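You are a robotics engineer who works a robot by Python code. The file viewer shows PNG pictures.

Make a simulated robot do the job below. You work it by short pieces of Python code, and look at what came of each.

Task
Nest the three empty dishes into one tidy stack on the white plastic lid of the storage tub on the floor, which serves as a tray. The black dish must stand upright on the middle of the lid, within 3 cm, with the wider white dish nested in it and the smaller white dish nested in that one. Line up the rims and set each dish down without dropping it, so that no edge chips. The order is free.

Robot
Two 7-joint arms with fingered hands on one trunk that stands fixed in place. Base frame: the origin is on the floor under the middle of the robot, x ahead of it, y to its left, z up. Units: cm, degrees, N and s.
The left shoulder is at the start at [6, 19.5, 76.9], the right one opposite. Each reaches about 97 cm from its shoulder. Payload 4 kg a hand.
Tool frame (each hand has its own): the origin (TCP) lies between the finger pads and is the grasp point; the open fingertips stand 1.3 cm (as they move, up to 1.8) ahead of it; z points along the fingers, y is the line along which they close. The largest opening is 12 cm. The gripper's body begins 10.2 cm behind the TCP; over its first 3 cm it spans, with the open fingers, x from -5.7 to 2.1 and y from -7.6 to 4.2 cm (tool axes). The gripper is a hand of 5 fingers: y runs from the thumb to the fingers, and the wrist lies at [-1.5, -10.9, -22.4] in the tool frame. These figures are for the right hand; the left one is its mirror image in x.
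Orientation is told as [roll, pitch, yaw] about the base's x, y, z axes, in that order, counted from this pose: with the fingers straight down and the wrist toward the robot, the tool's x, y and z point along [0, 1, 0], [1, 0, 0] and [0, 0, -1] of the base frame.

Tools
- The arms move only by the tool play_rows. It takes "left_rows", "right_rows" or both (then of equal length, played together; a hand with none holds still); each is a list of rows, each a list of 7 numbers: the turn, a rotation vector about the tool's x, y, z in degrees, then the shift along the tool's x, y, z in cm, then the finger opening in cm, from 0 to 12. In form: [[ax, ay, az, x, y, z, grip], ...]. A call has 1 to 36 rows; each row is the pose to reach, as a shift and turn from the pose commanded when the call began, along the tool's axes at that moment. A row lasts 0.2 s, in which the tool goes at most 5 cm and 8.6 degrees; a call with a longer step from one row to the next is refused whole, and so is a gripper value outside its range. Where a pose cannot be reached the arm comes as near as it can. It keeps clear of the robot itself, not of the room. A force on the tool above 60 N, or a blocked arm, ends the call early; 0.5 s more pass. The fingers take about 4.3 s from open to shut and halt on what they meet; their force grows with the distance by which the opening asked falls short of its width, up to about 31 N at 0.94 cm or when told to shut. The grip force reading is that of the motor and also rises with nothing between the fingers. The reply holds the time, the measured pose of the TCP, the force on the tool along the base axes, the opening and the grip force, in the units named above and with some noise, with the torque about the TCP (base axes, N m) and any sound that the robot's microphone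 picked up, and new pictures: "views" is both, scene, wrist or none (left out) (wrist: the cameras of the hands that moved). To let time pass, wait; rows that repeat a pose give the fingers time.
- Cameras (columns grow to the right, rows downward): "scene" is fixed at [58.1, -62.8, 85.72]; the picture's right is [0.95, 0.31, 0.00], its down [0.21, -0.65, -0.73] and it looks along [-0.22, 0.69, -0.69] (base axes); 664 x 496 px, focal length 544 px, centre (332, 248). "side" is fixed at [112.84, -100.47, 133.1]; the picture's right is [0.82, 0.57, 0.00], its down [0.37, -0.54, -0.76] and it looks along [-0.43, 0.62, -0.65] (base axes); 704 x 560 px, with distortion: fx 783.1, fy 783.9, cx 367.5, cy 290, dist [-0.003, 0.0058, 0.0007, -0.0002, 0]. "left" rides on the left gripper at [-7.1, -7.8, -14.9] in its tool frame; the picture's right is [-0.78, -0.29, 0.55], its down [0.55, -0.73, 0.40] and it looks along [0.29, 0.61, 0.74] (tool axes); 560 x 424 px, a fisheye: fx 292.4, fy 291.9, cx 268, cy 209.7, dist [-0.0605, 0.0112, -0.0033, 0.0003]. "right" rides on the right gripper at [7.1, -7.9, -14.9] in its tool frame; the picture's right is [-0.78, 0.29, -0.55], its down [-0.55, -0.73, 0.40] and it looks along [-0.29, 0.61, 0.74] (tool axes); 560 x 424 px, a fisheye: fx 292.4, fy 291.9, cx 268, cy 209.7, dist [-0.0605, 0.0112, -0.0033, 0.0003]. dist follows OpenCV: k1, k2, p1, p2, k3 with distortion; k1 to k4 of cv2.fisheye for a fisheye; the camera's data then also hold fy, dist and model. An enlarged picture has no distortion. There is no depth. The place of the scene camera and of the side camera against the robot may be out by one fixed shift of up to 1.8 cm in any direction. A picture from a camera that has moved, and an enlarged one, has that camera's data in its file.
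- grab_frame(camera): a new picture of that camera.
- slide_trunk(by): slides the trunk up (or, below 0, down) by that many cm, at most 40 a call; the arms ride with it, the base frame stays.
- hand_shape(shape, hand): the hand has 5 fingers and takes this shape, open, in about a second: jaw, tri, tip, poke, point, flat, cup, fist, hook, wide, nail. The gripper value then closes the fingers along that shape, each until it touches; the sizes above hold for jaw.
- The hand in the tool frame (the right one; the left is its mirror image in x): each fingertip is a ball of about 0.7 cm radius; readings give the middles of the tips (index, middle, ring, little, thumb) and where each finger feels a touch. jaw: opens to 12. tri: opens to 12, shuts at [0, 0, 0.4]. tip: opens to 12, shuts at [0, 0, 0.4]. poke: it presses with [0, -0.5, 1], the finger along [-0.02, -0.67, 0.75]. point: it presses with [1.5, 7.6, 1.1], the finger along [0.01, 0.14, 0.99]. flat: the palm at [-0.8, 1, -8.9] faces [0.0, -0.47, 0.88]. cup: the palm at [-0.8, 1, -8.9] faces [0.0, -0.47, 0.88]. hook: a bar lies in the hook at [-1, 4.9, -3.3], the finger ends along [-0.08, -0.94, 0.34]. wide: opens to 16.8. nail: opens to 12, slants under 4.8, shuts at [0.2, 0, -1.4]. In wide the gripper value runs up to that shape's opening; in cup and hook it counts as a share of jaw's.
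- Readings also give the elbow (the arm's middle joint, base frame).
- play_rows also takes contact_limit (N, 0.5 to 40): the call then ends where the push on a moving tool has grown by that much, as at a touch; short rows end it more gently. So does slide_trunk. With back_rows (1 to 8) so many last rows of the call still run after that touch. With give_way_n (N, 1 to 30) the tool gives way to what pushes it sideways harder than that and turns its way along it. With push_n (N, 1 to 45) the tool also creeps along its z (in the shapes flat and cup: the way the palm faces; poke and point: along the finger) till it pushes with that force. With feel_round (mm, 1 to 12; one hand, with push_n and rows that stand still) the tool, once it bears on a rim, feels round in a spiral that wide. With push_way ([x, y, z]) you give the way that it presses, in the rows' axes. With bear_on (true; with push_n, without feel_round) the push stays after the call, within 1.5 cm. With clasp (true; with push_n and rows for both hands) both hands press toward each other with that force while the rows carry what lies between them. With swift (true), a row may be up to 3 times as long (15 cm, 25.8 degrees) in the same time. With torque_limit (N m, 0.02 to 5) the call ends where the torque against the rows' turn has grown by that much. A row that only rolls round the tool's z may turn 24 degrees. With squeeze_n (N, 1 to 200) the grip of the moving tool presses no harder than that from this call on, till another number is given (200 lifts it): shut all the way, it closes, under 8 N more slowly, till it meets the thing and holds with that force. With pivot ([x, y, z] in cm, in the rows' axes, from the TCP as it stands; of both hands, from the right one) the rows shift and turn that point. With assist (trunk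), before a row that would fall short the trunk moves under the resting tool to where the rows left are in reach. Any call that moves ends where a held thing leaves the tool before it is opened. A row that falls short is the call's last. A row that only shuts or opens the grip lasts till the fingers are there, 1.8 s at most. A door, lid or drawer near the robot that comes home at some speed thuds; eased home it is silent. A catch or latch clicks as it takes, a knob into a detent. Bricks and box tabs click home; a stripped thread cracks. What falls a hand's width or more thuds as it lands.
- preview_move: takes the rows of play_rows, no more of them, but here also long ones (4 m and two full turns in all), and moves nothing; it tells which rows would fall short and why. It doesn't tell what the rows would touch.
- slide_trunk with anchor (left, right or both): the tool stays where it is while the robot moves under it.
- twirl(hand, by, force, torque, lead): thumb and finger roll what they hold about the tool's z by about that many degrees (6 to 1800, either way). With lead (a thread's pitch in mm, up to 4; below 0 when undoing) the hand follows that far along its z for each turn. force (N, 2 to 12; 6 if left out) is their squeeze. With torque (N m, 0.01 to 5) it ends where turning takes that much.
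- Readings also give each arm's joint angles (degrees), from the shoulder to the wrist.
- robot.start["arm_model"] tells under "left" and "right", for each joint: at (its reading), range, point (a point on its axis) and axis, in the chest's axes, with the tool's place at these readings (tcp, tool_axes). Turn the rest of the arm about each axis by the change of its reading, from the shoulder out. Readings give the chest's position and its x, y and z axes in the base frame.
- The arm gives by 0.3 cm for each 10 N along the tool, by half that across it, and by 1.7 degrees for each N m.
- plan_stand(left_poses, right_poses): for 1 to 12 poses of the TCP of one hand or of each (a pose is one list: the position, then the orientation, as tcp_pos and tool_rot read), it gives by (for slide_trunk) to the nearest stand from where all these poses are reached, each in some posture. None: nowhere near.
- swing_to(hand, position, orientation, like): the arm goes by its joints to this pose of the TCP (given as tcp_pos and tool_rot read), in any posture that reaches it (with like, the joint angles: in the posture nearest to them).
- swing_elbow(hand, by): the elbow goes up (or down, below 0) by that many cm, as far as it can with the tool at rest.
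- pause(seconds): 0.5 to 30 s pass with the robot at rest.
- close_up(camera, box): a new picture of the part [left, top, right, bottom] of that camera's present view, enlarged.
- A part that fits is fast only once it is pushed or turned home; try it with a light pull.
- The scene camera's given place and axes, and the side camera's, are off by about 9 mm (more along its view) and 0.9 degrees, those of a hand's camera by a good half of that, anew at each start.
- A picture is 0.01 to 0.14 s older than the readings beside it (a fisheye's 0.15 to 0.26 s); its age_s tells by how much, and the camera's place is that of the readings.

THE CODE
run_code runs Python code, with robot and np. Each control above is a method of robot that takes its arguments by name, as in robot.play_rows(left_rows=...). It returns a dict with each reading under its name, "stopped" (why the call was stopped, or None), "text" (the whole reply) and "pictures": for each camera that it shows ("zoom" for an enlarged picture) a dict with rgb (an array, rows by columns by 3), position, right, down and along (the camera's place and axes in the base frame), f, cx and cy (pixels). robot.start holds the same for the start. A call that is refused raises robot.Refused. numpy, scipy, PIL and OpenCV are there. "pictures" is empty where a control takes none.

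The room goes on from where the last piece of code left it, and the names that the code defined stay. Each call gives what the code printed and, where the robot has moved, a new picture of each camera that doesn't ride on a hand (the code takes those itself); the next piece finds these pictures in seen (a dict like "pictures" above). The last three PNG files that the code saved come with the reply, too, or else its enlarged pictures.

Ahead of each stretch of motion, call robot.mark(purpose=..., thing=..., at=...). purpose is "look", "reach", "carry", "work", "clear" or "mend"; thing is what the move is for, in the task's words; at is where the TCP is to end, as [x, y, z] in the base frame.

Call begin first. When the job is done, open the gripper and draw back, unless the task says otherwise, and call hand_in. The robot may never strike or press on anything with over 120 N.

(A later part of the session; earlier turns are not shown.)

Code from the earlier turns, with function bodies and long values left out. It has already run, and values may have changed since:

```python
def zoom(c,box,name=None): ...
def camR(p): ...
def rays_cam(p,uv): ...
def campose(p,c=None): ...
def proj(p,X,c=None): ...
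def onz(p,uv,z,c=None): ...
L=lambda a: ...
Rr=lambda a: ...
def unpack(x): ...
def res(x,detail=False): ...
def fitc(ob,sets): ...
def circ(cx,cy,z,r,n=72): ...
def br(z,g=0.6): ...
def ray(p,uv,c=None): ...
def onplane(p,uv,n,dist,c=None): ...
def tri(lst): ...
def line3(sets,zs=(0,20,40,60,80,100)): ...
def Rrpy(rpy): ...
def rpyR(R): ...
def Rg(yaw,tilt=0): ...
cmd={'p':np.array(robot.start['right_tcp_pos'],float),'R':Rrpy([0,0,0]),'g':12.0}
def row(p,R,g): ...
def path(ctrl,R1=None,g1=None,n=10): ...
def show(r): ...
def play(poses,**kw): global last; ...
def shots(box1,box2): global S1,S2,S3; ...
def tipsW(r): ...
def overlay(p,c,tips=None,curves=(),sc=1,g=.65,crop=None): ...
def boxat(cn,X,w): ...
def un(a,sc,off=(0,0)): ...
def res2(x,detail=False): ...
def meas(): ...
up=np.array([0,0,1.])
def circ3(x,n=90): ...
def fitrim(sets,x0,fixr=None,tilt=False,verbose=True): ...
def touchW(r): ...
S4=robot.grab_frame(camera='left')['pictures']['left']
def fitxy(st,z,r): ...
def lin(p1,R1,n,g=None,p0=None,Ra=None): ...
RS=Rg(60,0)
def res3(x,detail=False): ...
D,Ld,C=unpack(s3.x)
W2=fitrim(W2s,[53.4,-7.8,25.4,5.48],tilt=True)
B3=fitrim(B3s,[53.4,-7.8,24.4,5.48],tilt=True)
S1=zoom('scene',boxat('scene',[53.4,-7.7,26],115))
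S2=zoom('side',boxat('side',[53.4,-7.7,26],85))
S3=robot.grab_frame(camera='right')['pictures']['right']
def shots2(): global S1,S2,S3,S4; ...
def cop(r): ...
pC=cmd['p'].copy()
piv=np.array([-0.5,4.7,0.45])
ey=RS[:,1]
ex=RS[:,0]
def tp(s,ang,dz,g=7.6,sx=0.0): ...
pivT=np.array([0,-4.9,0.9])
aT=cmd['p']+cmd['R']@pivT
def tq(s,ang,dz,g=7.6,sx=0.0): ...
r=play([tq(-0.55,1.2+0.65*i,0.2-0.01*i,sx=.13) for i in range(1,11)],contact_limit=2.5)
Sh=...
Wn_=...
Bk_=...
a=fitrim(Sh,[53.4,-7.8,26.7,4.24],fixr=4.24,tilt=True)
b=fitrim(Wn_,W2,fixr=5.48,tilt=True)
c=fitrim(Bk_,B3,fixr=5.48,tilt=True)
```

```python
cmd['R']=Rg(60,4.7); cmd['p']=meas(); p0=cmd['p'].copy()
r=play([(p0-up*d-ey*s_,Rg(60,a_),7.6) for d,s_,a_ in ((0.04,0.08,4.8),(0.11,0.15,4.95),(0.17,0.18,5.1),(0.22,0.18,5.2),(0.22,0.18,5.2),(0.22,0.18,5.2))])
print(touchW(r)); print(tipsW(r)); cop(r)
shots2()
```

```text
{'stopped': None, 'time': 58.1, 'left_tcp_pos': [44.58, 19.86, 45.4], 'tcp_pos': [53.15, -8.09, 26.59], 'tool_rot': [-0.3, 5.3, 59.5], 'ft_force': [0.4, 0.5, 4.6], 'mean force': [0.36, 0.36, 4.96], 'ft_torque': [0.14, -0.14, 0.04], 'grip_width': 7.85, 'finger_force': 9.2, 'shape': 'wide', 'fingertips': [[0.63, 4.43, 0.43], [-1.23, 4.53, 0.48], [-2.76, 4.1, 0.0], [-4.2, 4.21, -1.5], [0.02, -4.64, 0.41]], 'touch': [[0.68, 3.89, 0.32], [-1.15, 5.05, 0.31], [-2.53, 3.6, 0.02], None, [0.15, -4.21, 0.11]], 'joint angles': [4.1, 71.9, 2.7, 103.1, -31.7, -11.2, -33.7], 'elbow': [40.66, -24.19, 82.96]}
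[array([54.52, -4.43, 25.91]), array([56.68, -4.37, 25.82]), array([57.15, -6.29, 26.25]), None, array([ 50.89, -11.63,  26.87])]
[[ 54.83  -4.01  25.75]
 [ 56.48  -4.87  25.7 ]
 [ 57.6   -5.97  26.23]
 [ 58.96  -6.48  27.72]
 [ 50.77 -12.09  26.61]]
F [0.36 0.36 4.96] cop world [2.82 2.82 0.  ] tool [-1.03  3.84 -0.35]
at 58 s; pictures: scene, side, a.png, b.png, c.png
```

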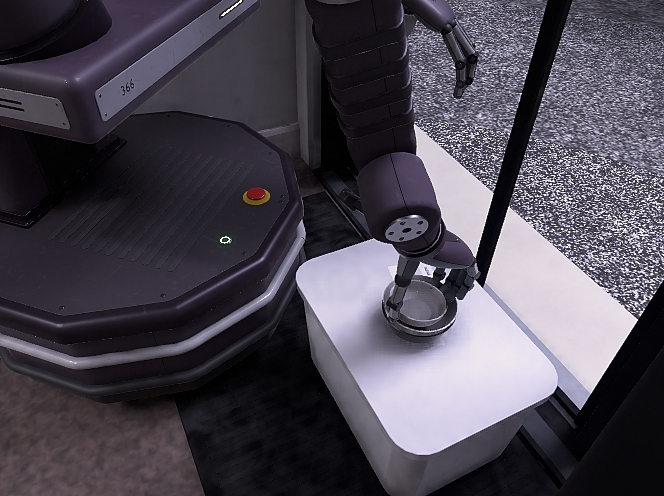

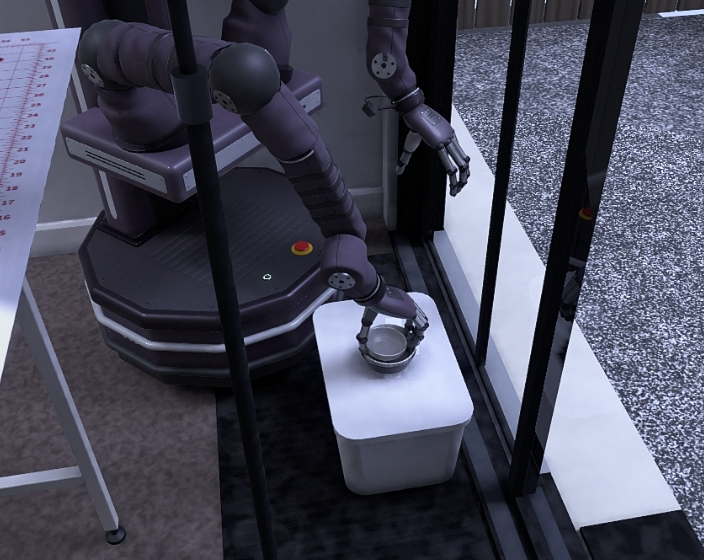

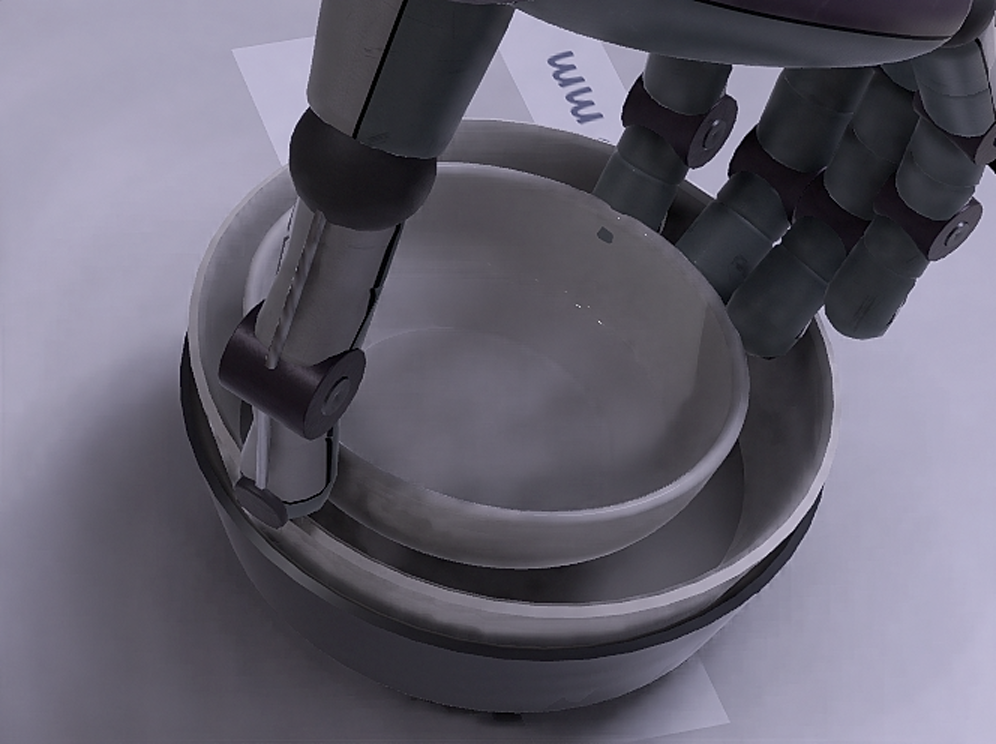

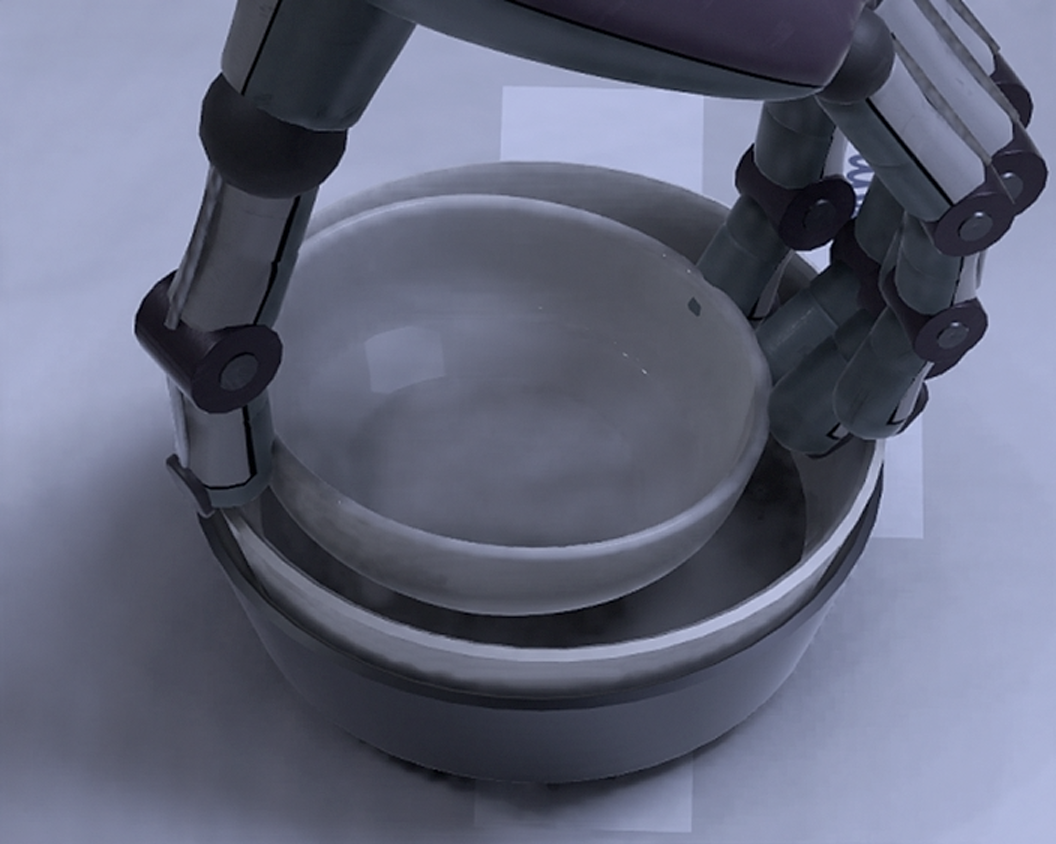

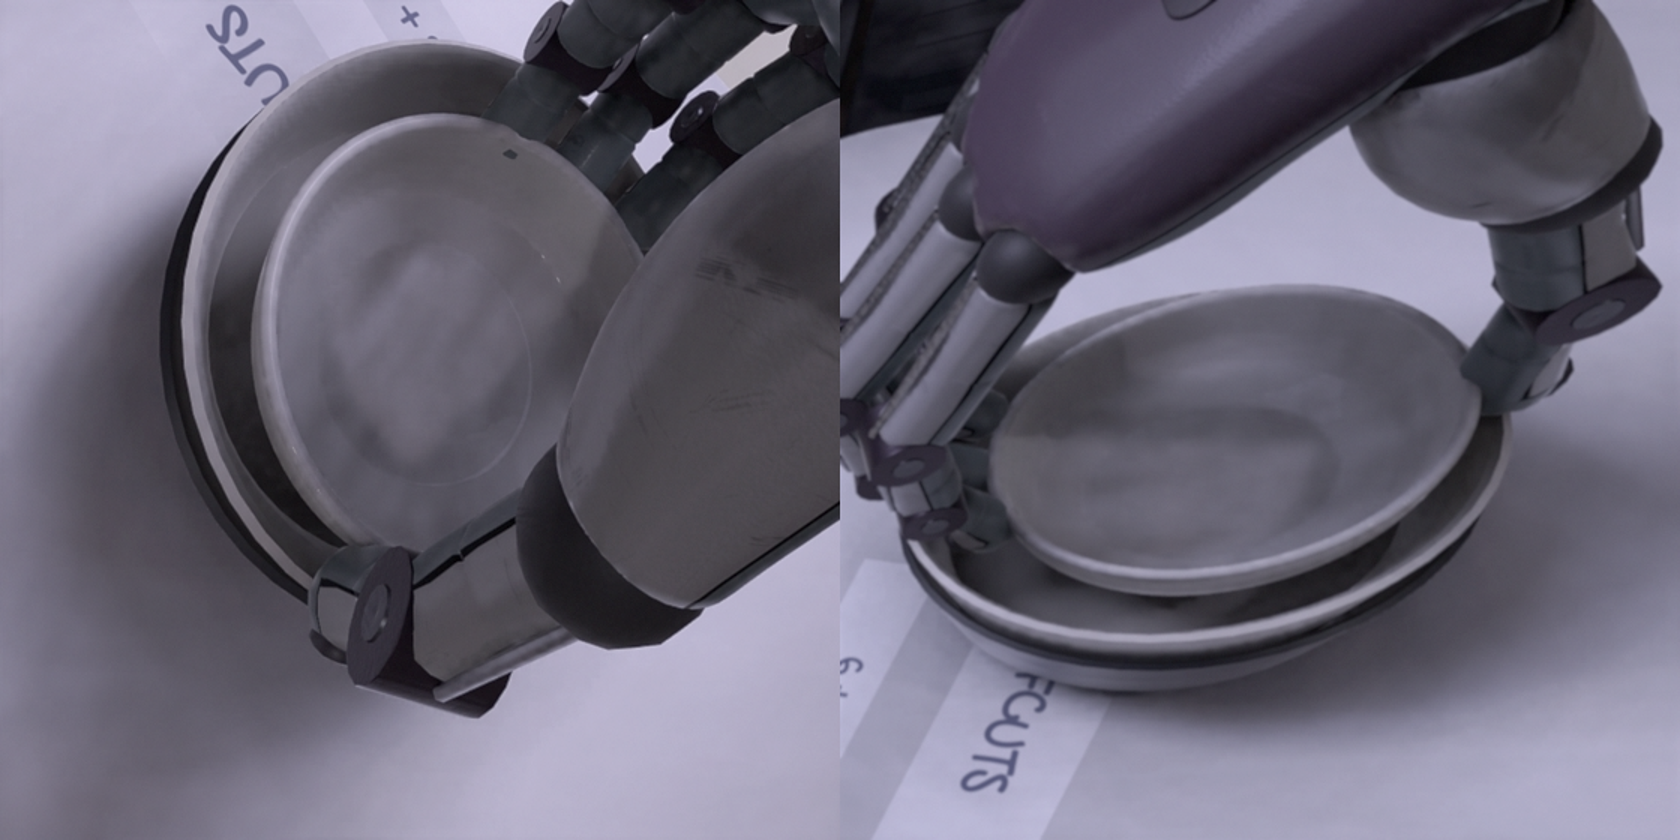

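```python
p0=cmd['p'].copy(); Rr_=cmd['R']
robot.mark(purpose='clear',thing='smaller white dish',at=[float(v) for v in meas()-0.5*ey])
r=play([(p0+up*d-ey*s_,Rr_,g) for d,s_,g in ((0.03,0.03,7.95),(0.06,0.12,8.3),(0.08,0.2,8.3),(0.1,0.3,8.65),(0.12,0.4,8.65),(0.14,0.5,9.0),(0.15,0.55,9.0))])
print([l for l in r['text'].split('\n') if not l.startswith(('left','right'))])
print(touchW(r)); print(tipsW(r))
shots2()
```

```text
{'stopped': None, 'time': 61.0, 'left_tcp_pos': [44.58, 19.87, 45.41], 'tcp_pos': [52.75, -8.63, 26.56], 'tool_rot': [0.0, 5.5, 59.5], 'ft_force': [0.8, 1.5, 1.2], 'ft_torque': [0.06, -0.03, -0.01], 'grip_width': 8.84, 'finger_force': 0.0, 'shape': 'wide', 'fingertips': [[0.69, 5.08, 0.47], [-1.2, 5.16, 0.49], [-2.71, 4.66, 0.0], [-4.17, 4.82, -1.47], [0.05, -5.01, 0.47]], 'touch': [[0.58, 4.48, 0.26], [-1.09, 5.9, 0.36], [-2.52, 4.23, 0.06], None, None], 'joint angles': [4.7, 71.5, 2.7, 103.8, -32.0, -11.2, -33.9], 'elbow': [40.33, -24.52, 83.02]}
['time: 61.0', 'trunk travel left (down, up): [-19.1, 39.9]', 'chest position: [-1.23, 0.06, 77.11]', 'chest axes: [[0.9999, 0.0001, 0.0148], [-0.0001, 1.0, -0.0002], [-0.0148, 0.0002, 0.9999]]']
[array([54.5 , -4.51, 25.87]), array([56.65, -4.15, 25.64]), array([57.06, -6.29, 26.09]), None, None]
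[[ 54.7   -3.96  25.61]
 [ 56.37  -4.85  25.58]
 [ 57.44  -6.01  26.11]
 [ 58.85  -6.49  27.56]
 [ 50.15 -12.94  26.57]]
at 61 s; pictures: scene, side, a.png, b.png, c.png
```

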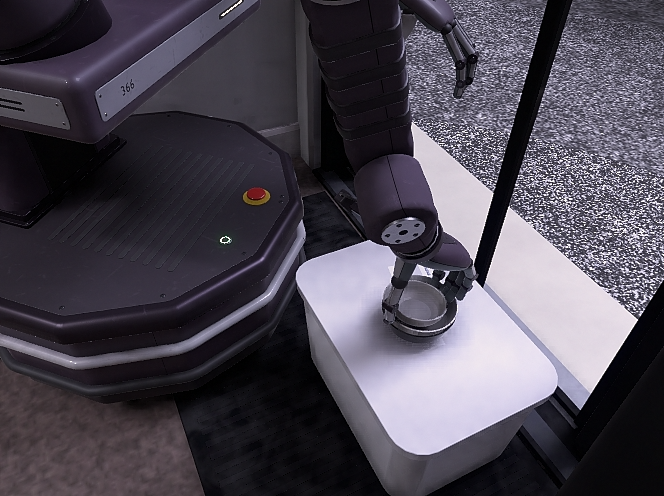

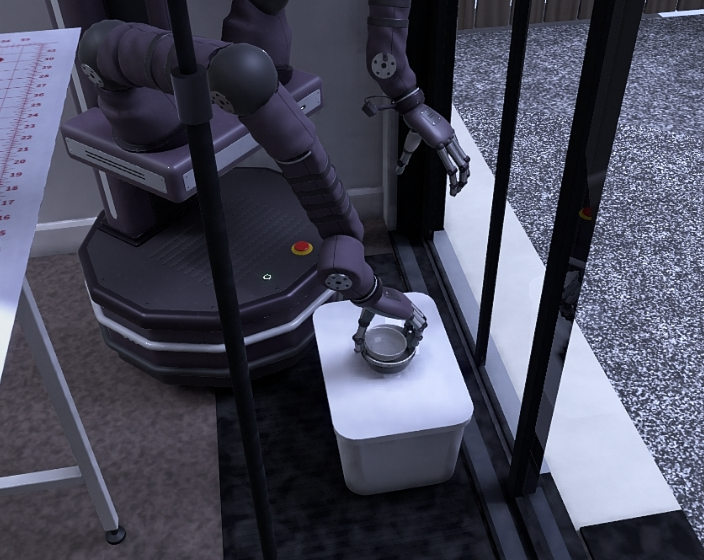

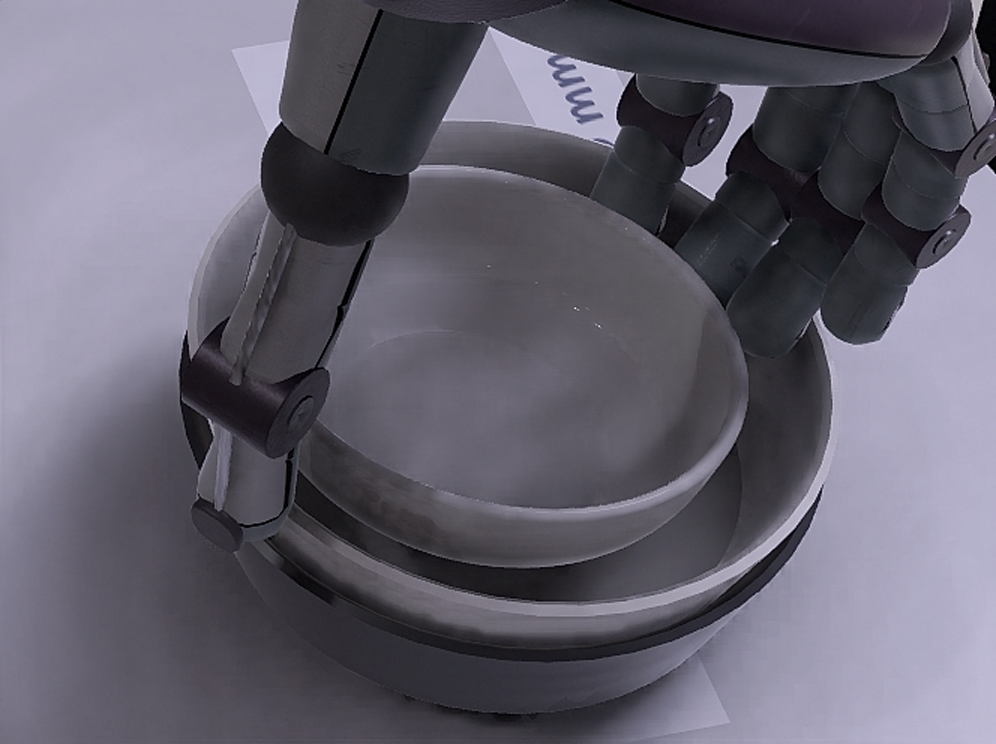

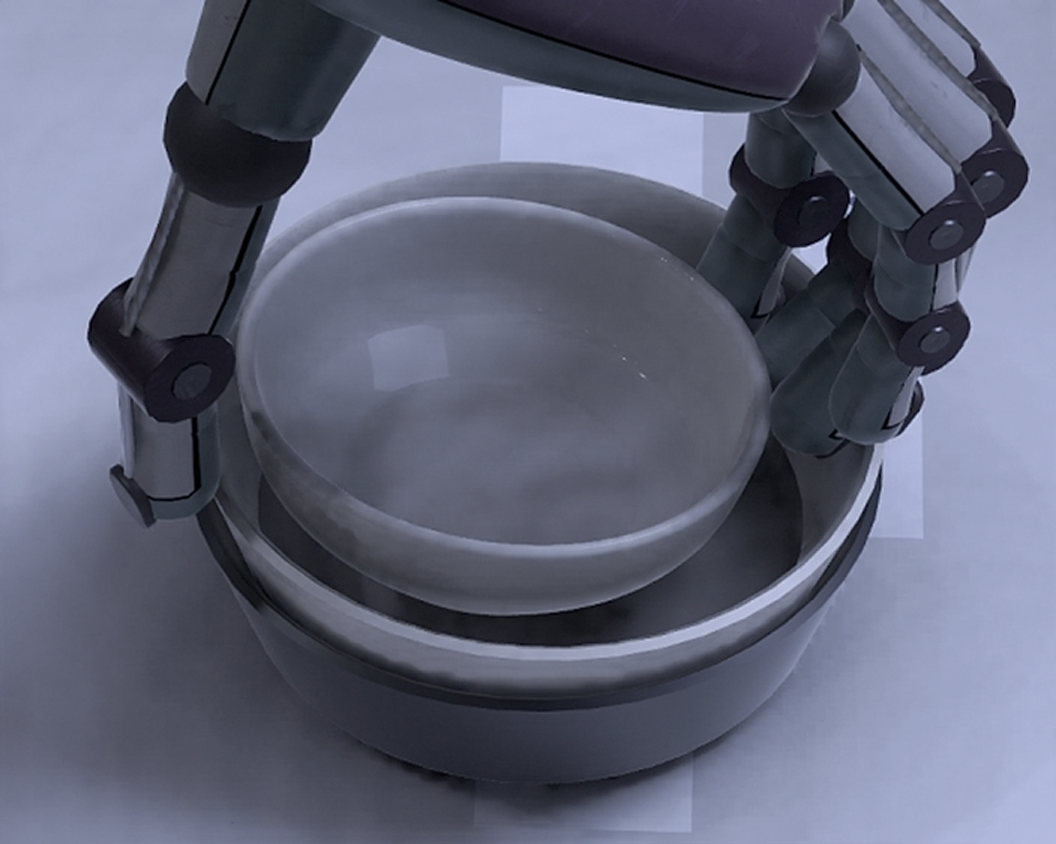

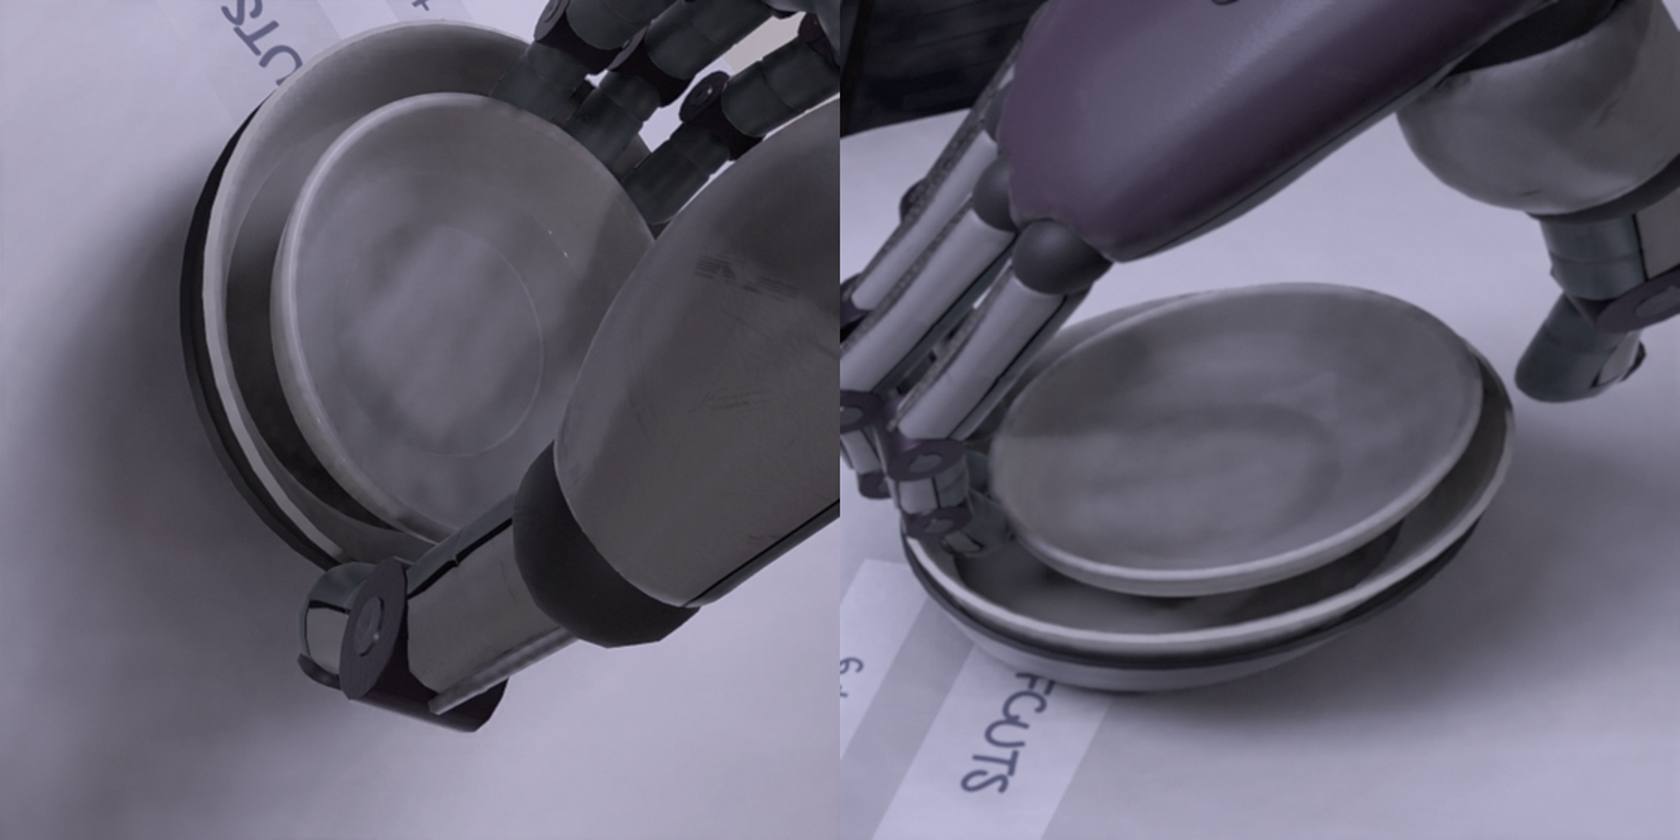

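```python
pivT=np.array([0,-5.1,0.9]); aT=cmd['p']+cmd['R']@pivT
ps=[tq(0.35*(i/9)**1.5,5.2*(1-i/9),0.03,g=9.0) for i in range(1,10)]
r=play(ps)
print([l for l in r['text'].split('\n') if not l.startswith(('left','right'))])
print(touchW(r)); print(tipsW(r))
shots2()
```

```text
{'stopped': None, 'time': 63.5, 'left_tcp_pos': [44.58, 19.86, 45.41], 'tcp_pos': [52.91, -8.47, 26.86], 'tool_rot': [-0.1, 0.3, 59.7], 'ft_force': [-0.1, 0.1, 0.0], 'ft_torque': [0.01, 0.04, 0.0], 'grip_width': 9.0, 'finger_force': 0.2, 'shape': 'wide', 'fingertips': [[0.71, 5.22, 0.52], [-1.2, 5.16, 0.49], [-2.75, 5.2, -0.02], [-4.26, 5.23, -1.54], [-0.01, -5.2, 0.36]], 'joint angles': [10.6, 70.8, 6.4, 105.8, -36.7, -14.3, -34.9], 'elbow': [39.9, -28.02, 82.41]}
['time: 63.5', 'trunk travel left (down, up): [-19.1, 39.9]', 'chest position: [-1.23, 0.06, 77.11]', 'chest axes: [[0.9999, 0.0, 0.0148], [0.0, 1.0, -0.0001], [-0.0148, 0.0001, 0.9999]]']
[]
[[ 54.93  -3.61  26.31]
 [ 56.55  -4.62  26.35]
 [ 57.91  -5.37  26.86]
 [ 59.23  -6.1   28.38]
 [ 50.29 -12.97  26.53]]
at 63 s; pictures: scene, side, a.png, b.png, c.png
```

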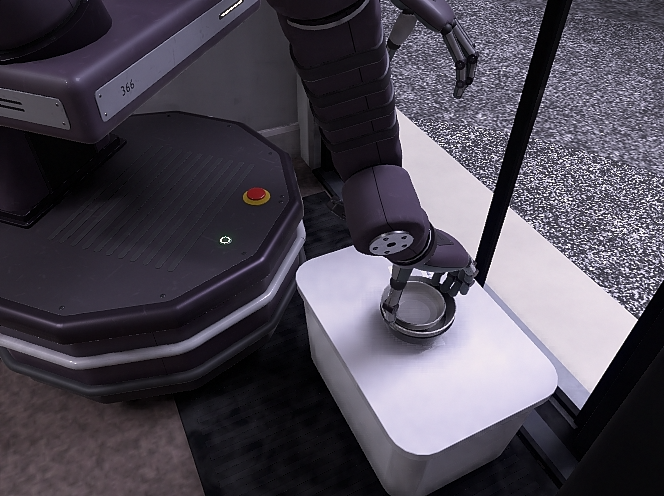

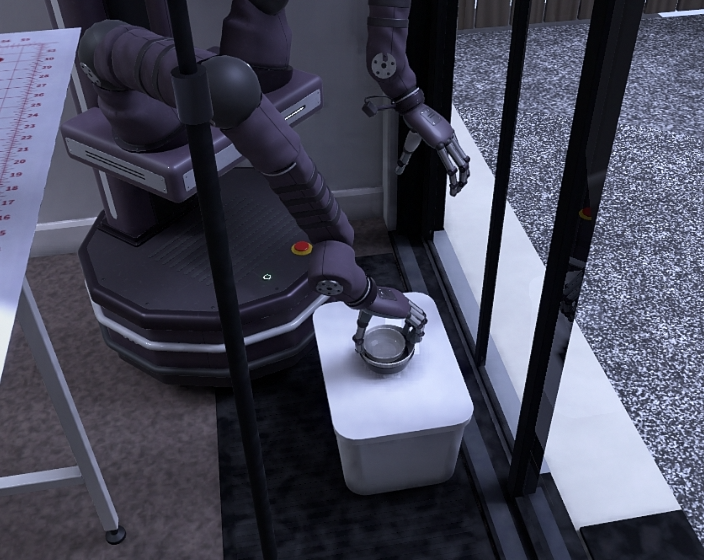

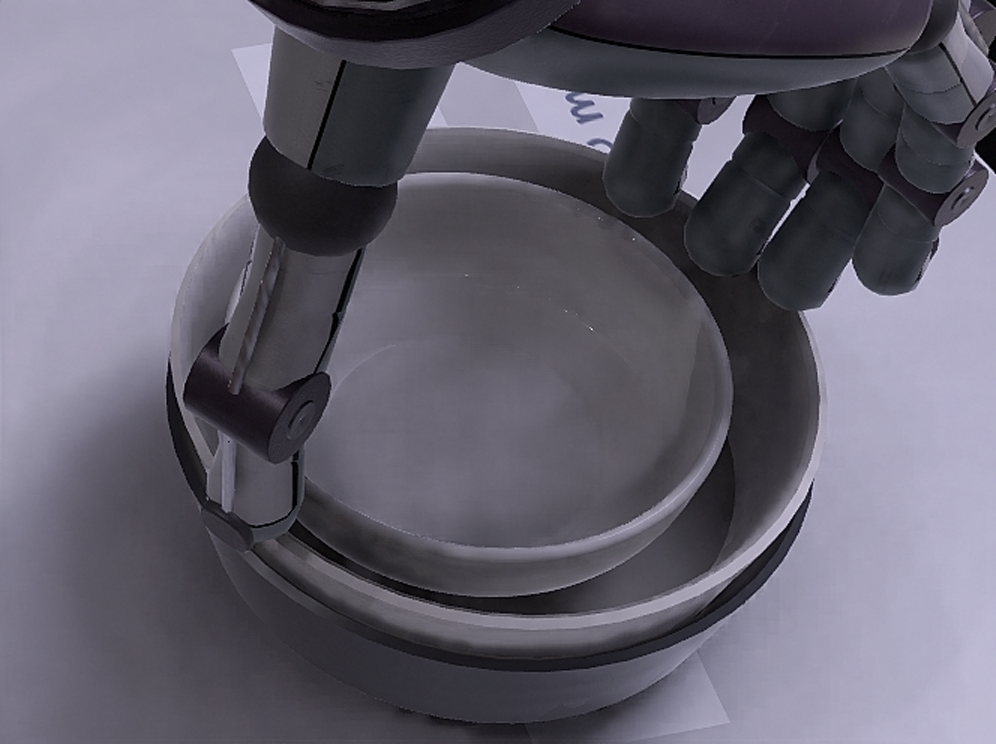

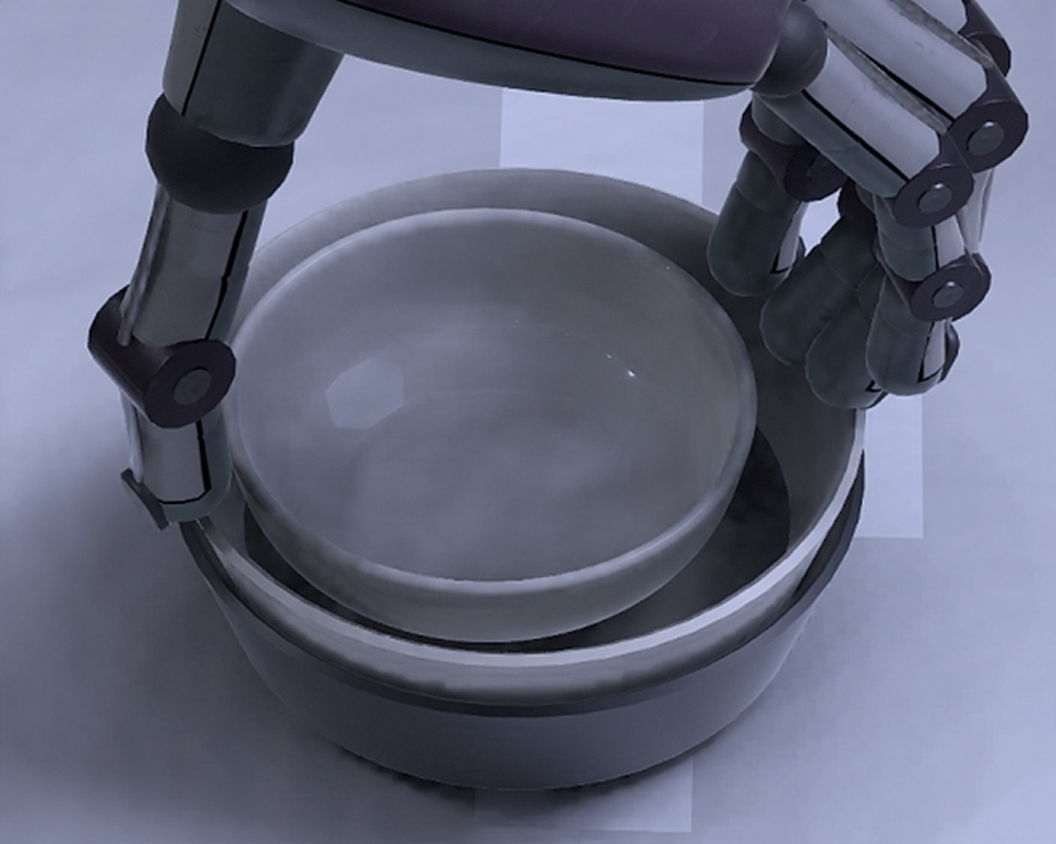

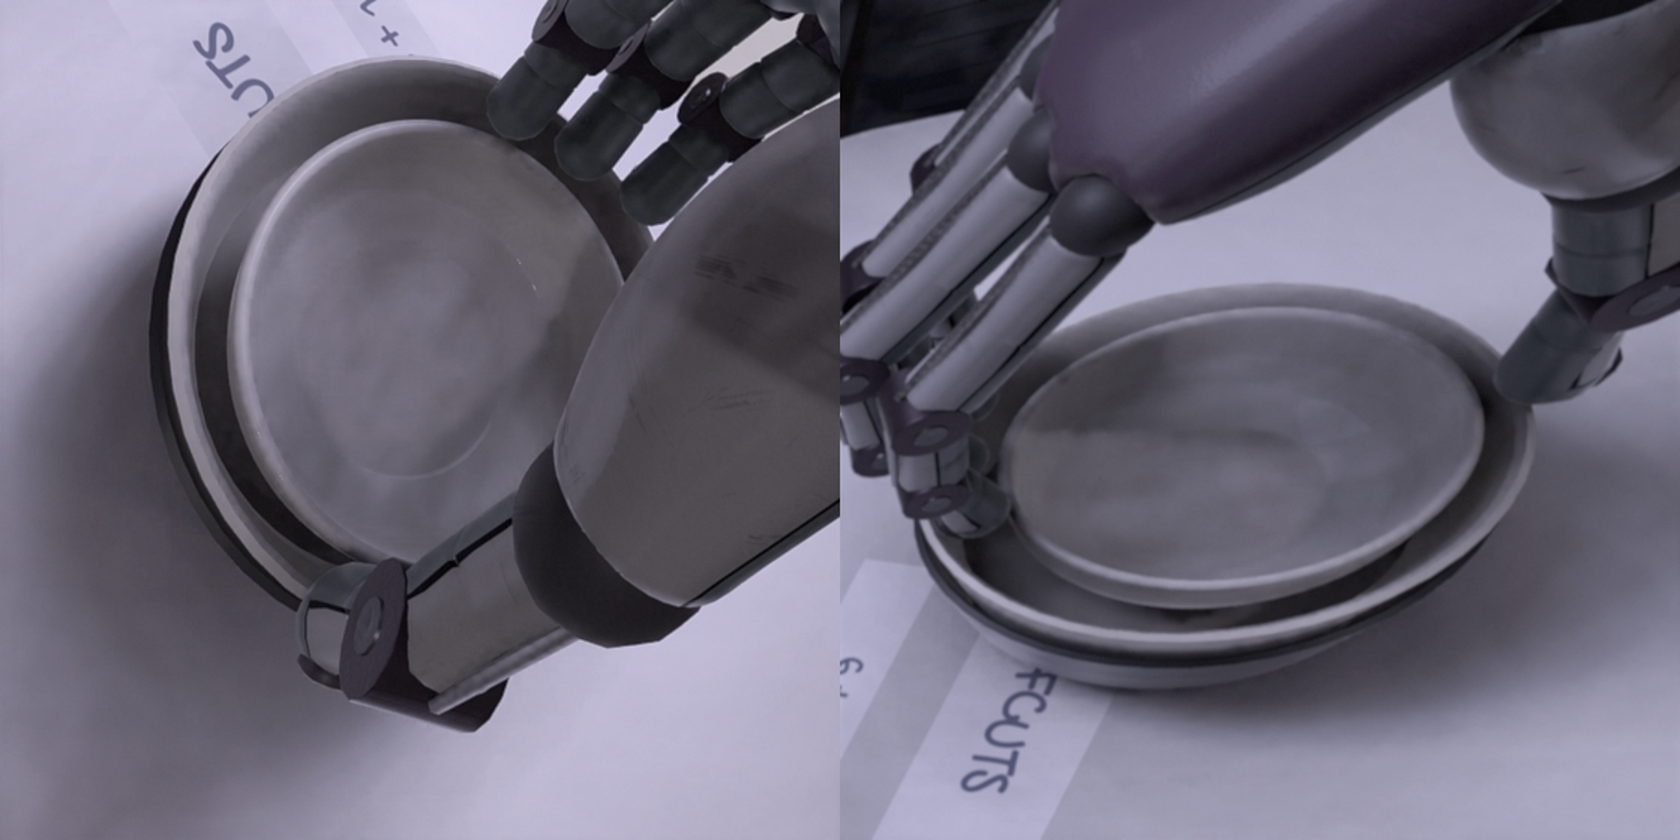

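```python
Sh=[('scene',S1,un([(228,305),(250,255),(405,175),(460,172),(530,183),(600,208),(670,262),(715,325),(732,395),(717,462),(670,515),(595,549),(500,560),(410,545),(330,506)],1.5)),
('side',S2,un([(228,400),(245,322),(305,262),(390,222),(490,207),(570,216),(650,249),(720,310),(757,405),(742,480),(690,541),(600,582),(500,594),(400,580),(310,540),(250,480)],1.5)),
('right',S3,un([(236,315),(248,245),(283,182),(343,135),(415,119),(480,128),(545,164),(595,220),(620,275),(250,405),(292,487),(350,540)],1.5)),
('left',S4,un(np.array([(1000,460),(1018,408),(1080,357),(1180,318),(1290,306),(1390,322),(1460,368),(1485,430),(1455,495),(1380,546),(1290,578),(1190,591),(1100,578),(1030,538)])-[840,0],1.5))]
Wn_=[('scene',S1,un([(170,340),(186,272),(240,202),(460,127),(550,133),(600,148),(690,194),(178,410),(300,558),(400,606),(510,629),(620,619),(715,583),(790,512),(820,410),(808,335)],1.5)),
('side',S2,un([(270,240),(380,189),(510,167),(630,181),(710,212),(220,548),(270,600),(345,641),(430,661),(520,666),(630,653),(740,611),(820,541),(865,440)],1.5)),
('right',S3,un([(495,80),(410,56),(320,72),(248,127),(195,208),(167,310),(173,415),(215,520),(285,598)],1.5)),
('left',S4,un(np.array([(925,535),(955,582),(1020,620),(1100,640),(1190,645),(1290,631),(1390,595),(1475,540),(1522,482),(1534,430),(1080,330),(1180,294),(1290,283),(1400,298),(1480,340)])-[840,0],1.5))]
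Bk_=[('scene',S1,un([(166,395),(178,462),(220,538),(285,600),(375,645),(465,666),(535,670),(625,659),(715,622),(785,558),(812,495)],1.5)),
('side',S2,un([(184,530),(206,580),(255,632),(330,679),(420,707),(520,716),(630,705),(740,664),(820,596),(857,528),(865,470)],1.5)),
('right',S3,un([(218,157),(177,215),(155,285),(149,360),(163,450),(205,538),(275,605)],1.5))]
a=fitrim(Sh,[53.4,-7.8,26.7,4.24],fixr=4.24,tilt=True); b=fitrim(Wn_,W2,fixr=5.48,tilt=True); c=fitrim(Bk_,B3,fixr=5.48); print(a-b,'tool',RS.T@(a-b)[:3], RS.T@np.r_[(a-b)[4:],0]); print(b-c)
th=tri([(S1,un((255,497),1.5),C['scene']),(S2,un((182,472),1.5),C['side']),(S4,un((1548-840,368),1.5),C['left'])]); print('thumb',th,RS.T@(th-a[:3]),RS.T@(th-b[:3]))
```

```text
[53.04 -8.26 25.98  4.24  0.2   0.76] rms 0.072
[53.28 -7.95 25.54  5.48  0.8   0.09] rms 0.079
[53.36 -8.03 24.46  5.48  0.    0.  ] rms 0.041
[-0.24 -0.31  0.44 -1.24 -0.61  0.67] tool [ 0.05 -0.39 -0.44] [0.86 0.28 0.  ]
[-0.07  0.08  1.08  0.    0.8   0.09]
thumb [ 50.26 -12.7   26.38] [ 0.19 -5.24 -0.4 ] [ 0.24 -5.63 -0.84]
at 63 s; pictures: none, as the robot has not moved
```

```python
pivT=np.array([0,-5.2,0.9]); aT=cmd['p']+cmd['R']@pivT
robot.mark(purpose='work',thing='smaller white dish',at=[float(v) for v in meas()+0.7*ey+0.15*up])
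ps=[tq(0.72*i/7,-1.8*min(1,i/3),0.03,g=9.0) for i in range(1,8)]
r=play(ps,contact_limit=4)
print(touchW(r)); print(tipsW(r))
shots2()
```

```text
{'stopped': None, 'time': 65.2, 'left_tcp_pos': [44.59, 19.86, 45.41], 'tcp_pos': [53.19, -7.75, 27.09], 'tool_rot': [-0.2, -1.3, 59.8], 'ft_force': [0.2, -0.6, 0.4], 'ft_torque': [0.0, 0.01, 0.0], 'grip_width': 9.13, 'finger_force': 0.0, 'shape': 'wide', 'fingertips': [[0.71, 5.22, 0.52], [-1.14, 5.17, 0.47], [-2.75, 5.2, -0.02], [-4.16, 5.62, -1.49], [0.03, -5.35, 0.39]], 'joint angles': [11.6, 70.9, 7.5, 105.9, -37.6, -15.2, -34.9], 'elbow': [40.1, -28.11, 82.35]}
[]
[[ 55.21  -2.87  26.69]
 [ 56.78  -3.85  26.74]
 [ 58.18  -4.64  27.24]
 [ 59.59  -5.01  28.72]
 [ 50.48 -12.35  26.58]]
at 65 s; pictures: scene, side, a.png, b.png, c.png
```

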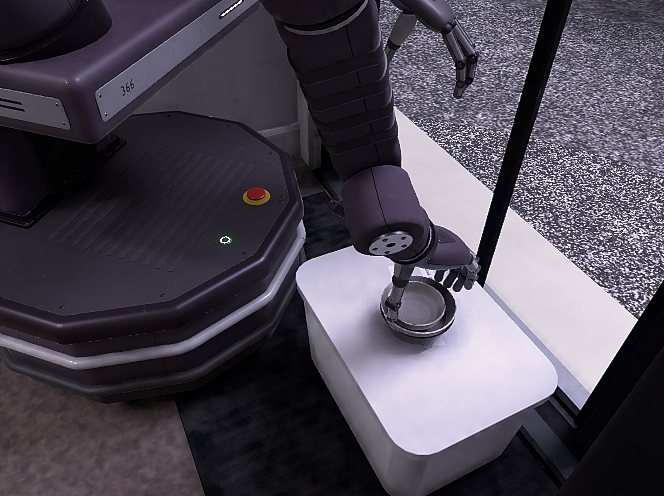

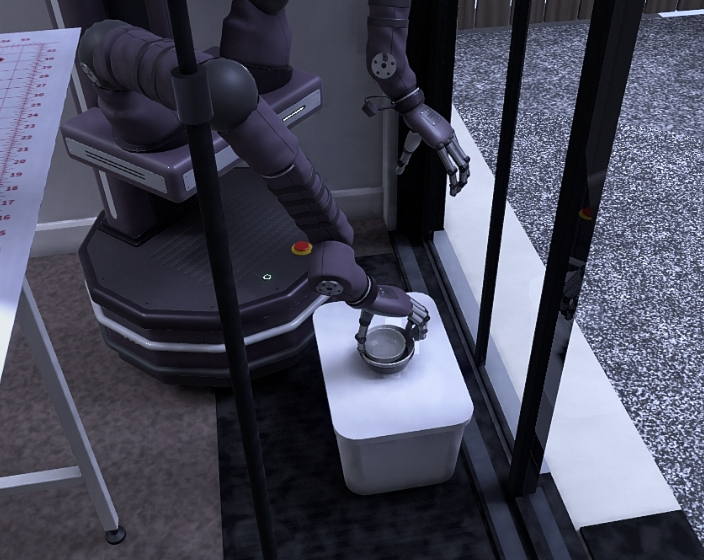

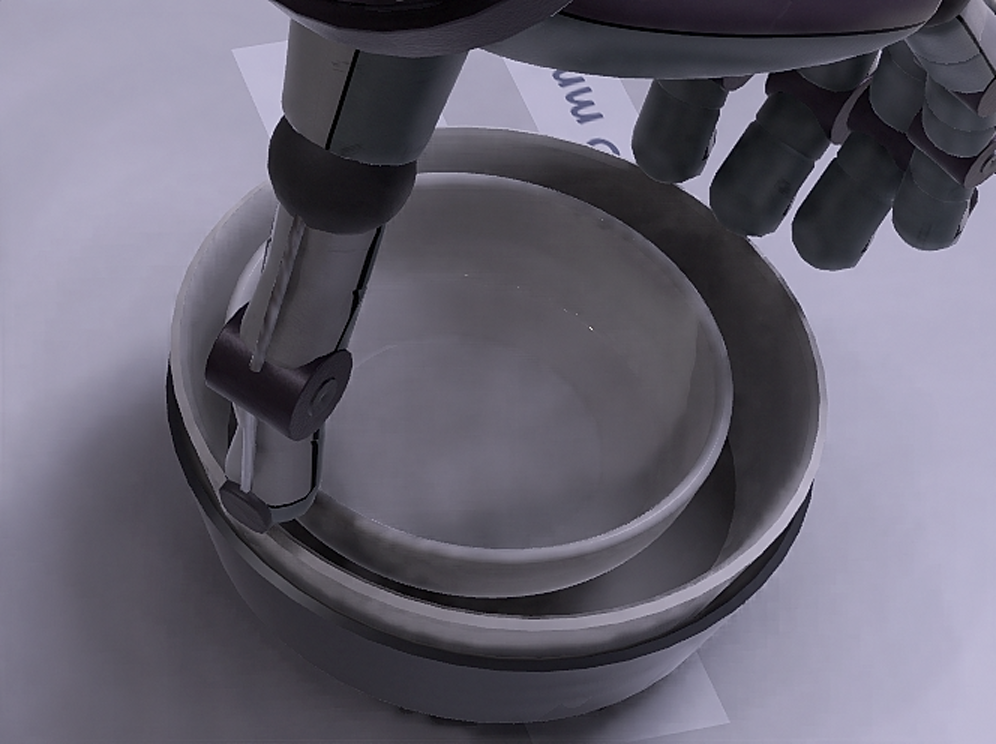

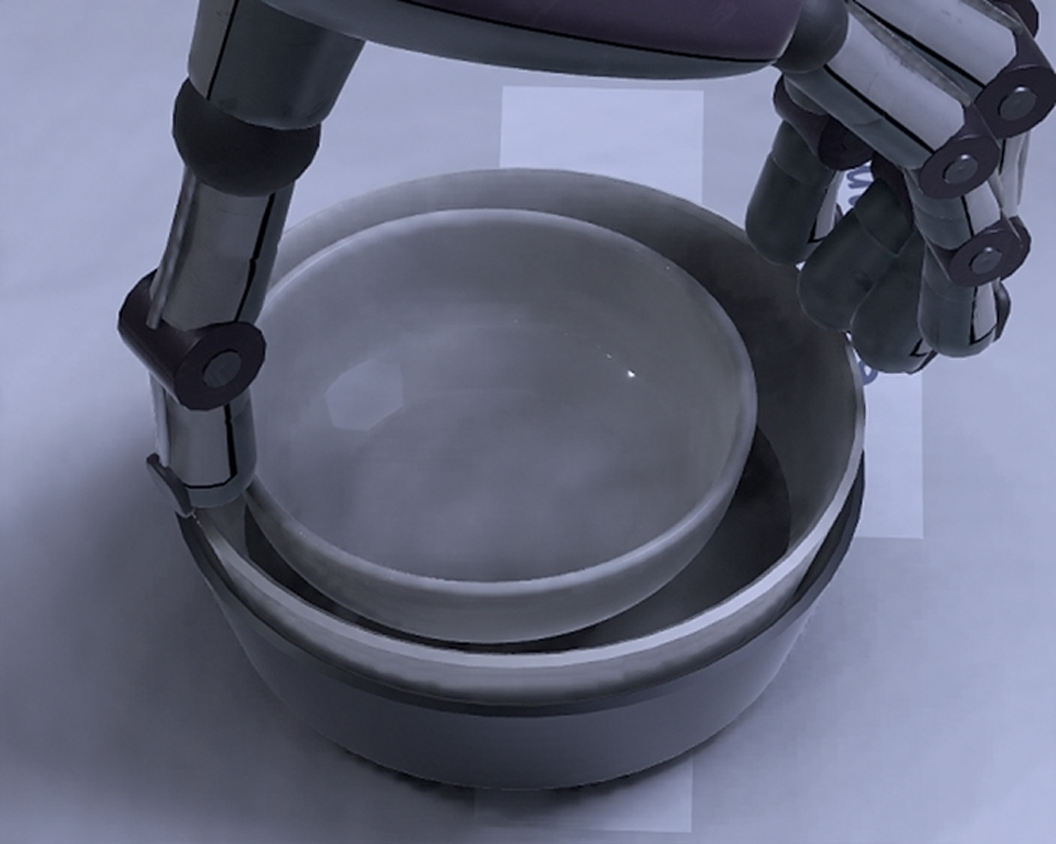

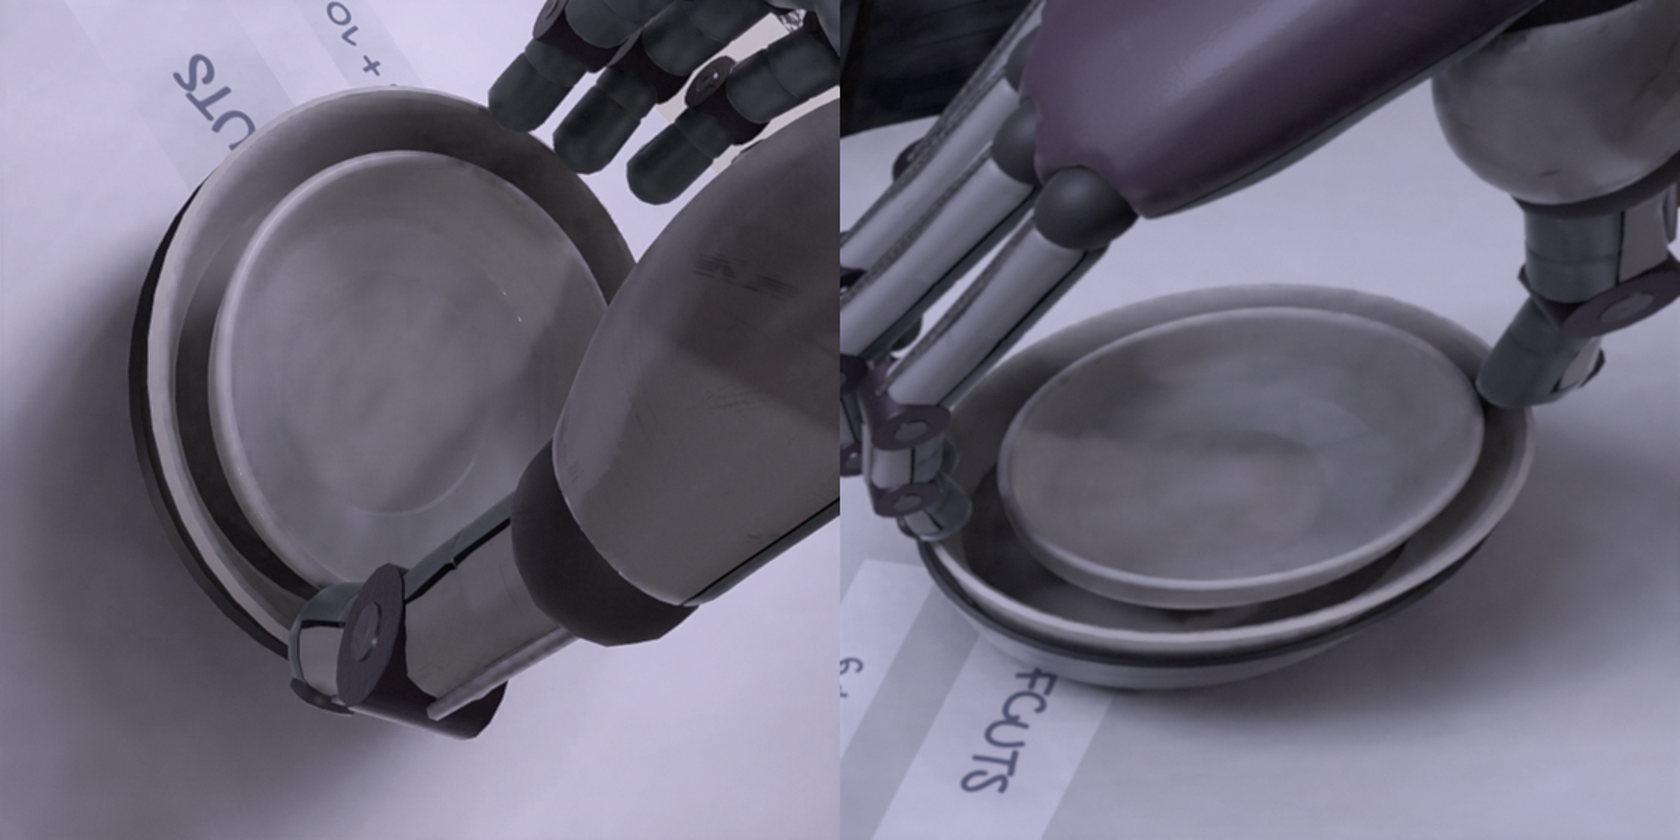

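```python
th=tri([(S1,un((272,478),1.5),C['scene']),(S2,un((206,458),1.5),C['side']),(S4,un((1528-840,372),1.5),C['left'])]); print('thumb',th,RS.T@(th-a[:3]),RS.T@(th-b[:3]))
ps=[tq(0.72+s_,-1.8,0.03-d,g=9.0) for s_,d in ((0.02,0.08),(0.08,0.14),(0.18,0.14),(0.28,0.14),(0.37,0.14),(0.45,0.14))]
r=play(ps,contact_limit=4)
print(touchW(r)); print(tipsW(r))
shots2()
```

```text
thumb [ 50.42 -12.35  26.5 ] [ 0.23 -4.85 -0.52] [ 0.28 -5.24 -0.96]
{'stopped': None, 'time': 66.8, 'left_tcp_pos': [44.58, 19.86, 45.41], 'tcp_pos': [53.31, -7.34, 26.92], 'tool_rot': [-0.1, -1.3, 59.5], 'ft_force': [0.0, -0.1, 0.0], 'ft_torque': [-0.04, 0.03, -0.02], 'grip_width': 8.65, 'finger_force': 0.0, 'shape': 'wide', 'fingertips': [[0.71, 5.22, 0.52], [-1.14, 5.17, 0.47], [-2.75, 5.2, -0.02], [-4.16, 5.62, -1.49], [-0.09, -5.26, 0.32]], 'touch': [None, None, None, None, [0.04, -4.79, 0.93]], 'joint angles': [11.0, 71.4, 7.4, 105.2, -37.2, -15.1, -34.8], 'elbow': [40.04, -27.9, 81.94]}
[None, None, None, None, array([ 50.86, -11.43,  25.88])]
[[ 55.35  -2.47  26.52]
 [ 56.92  -3.46  26.57]
 [ 58.32  -4.26  27.06]
 [ 59.73  -4.64  28.54]
 [ 50.72 -11.91  26.48]]
at 67 s; pictures: scene, side, a.png, b.png, c.png
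```

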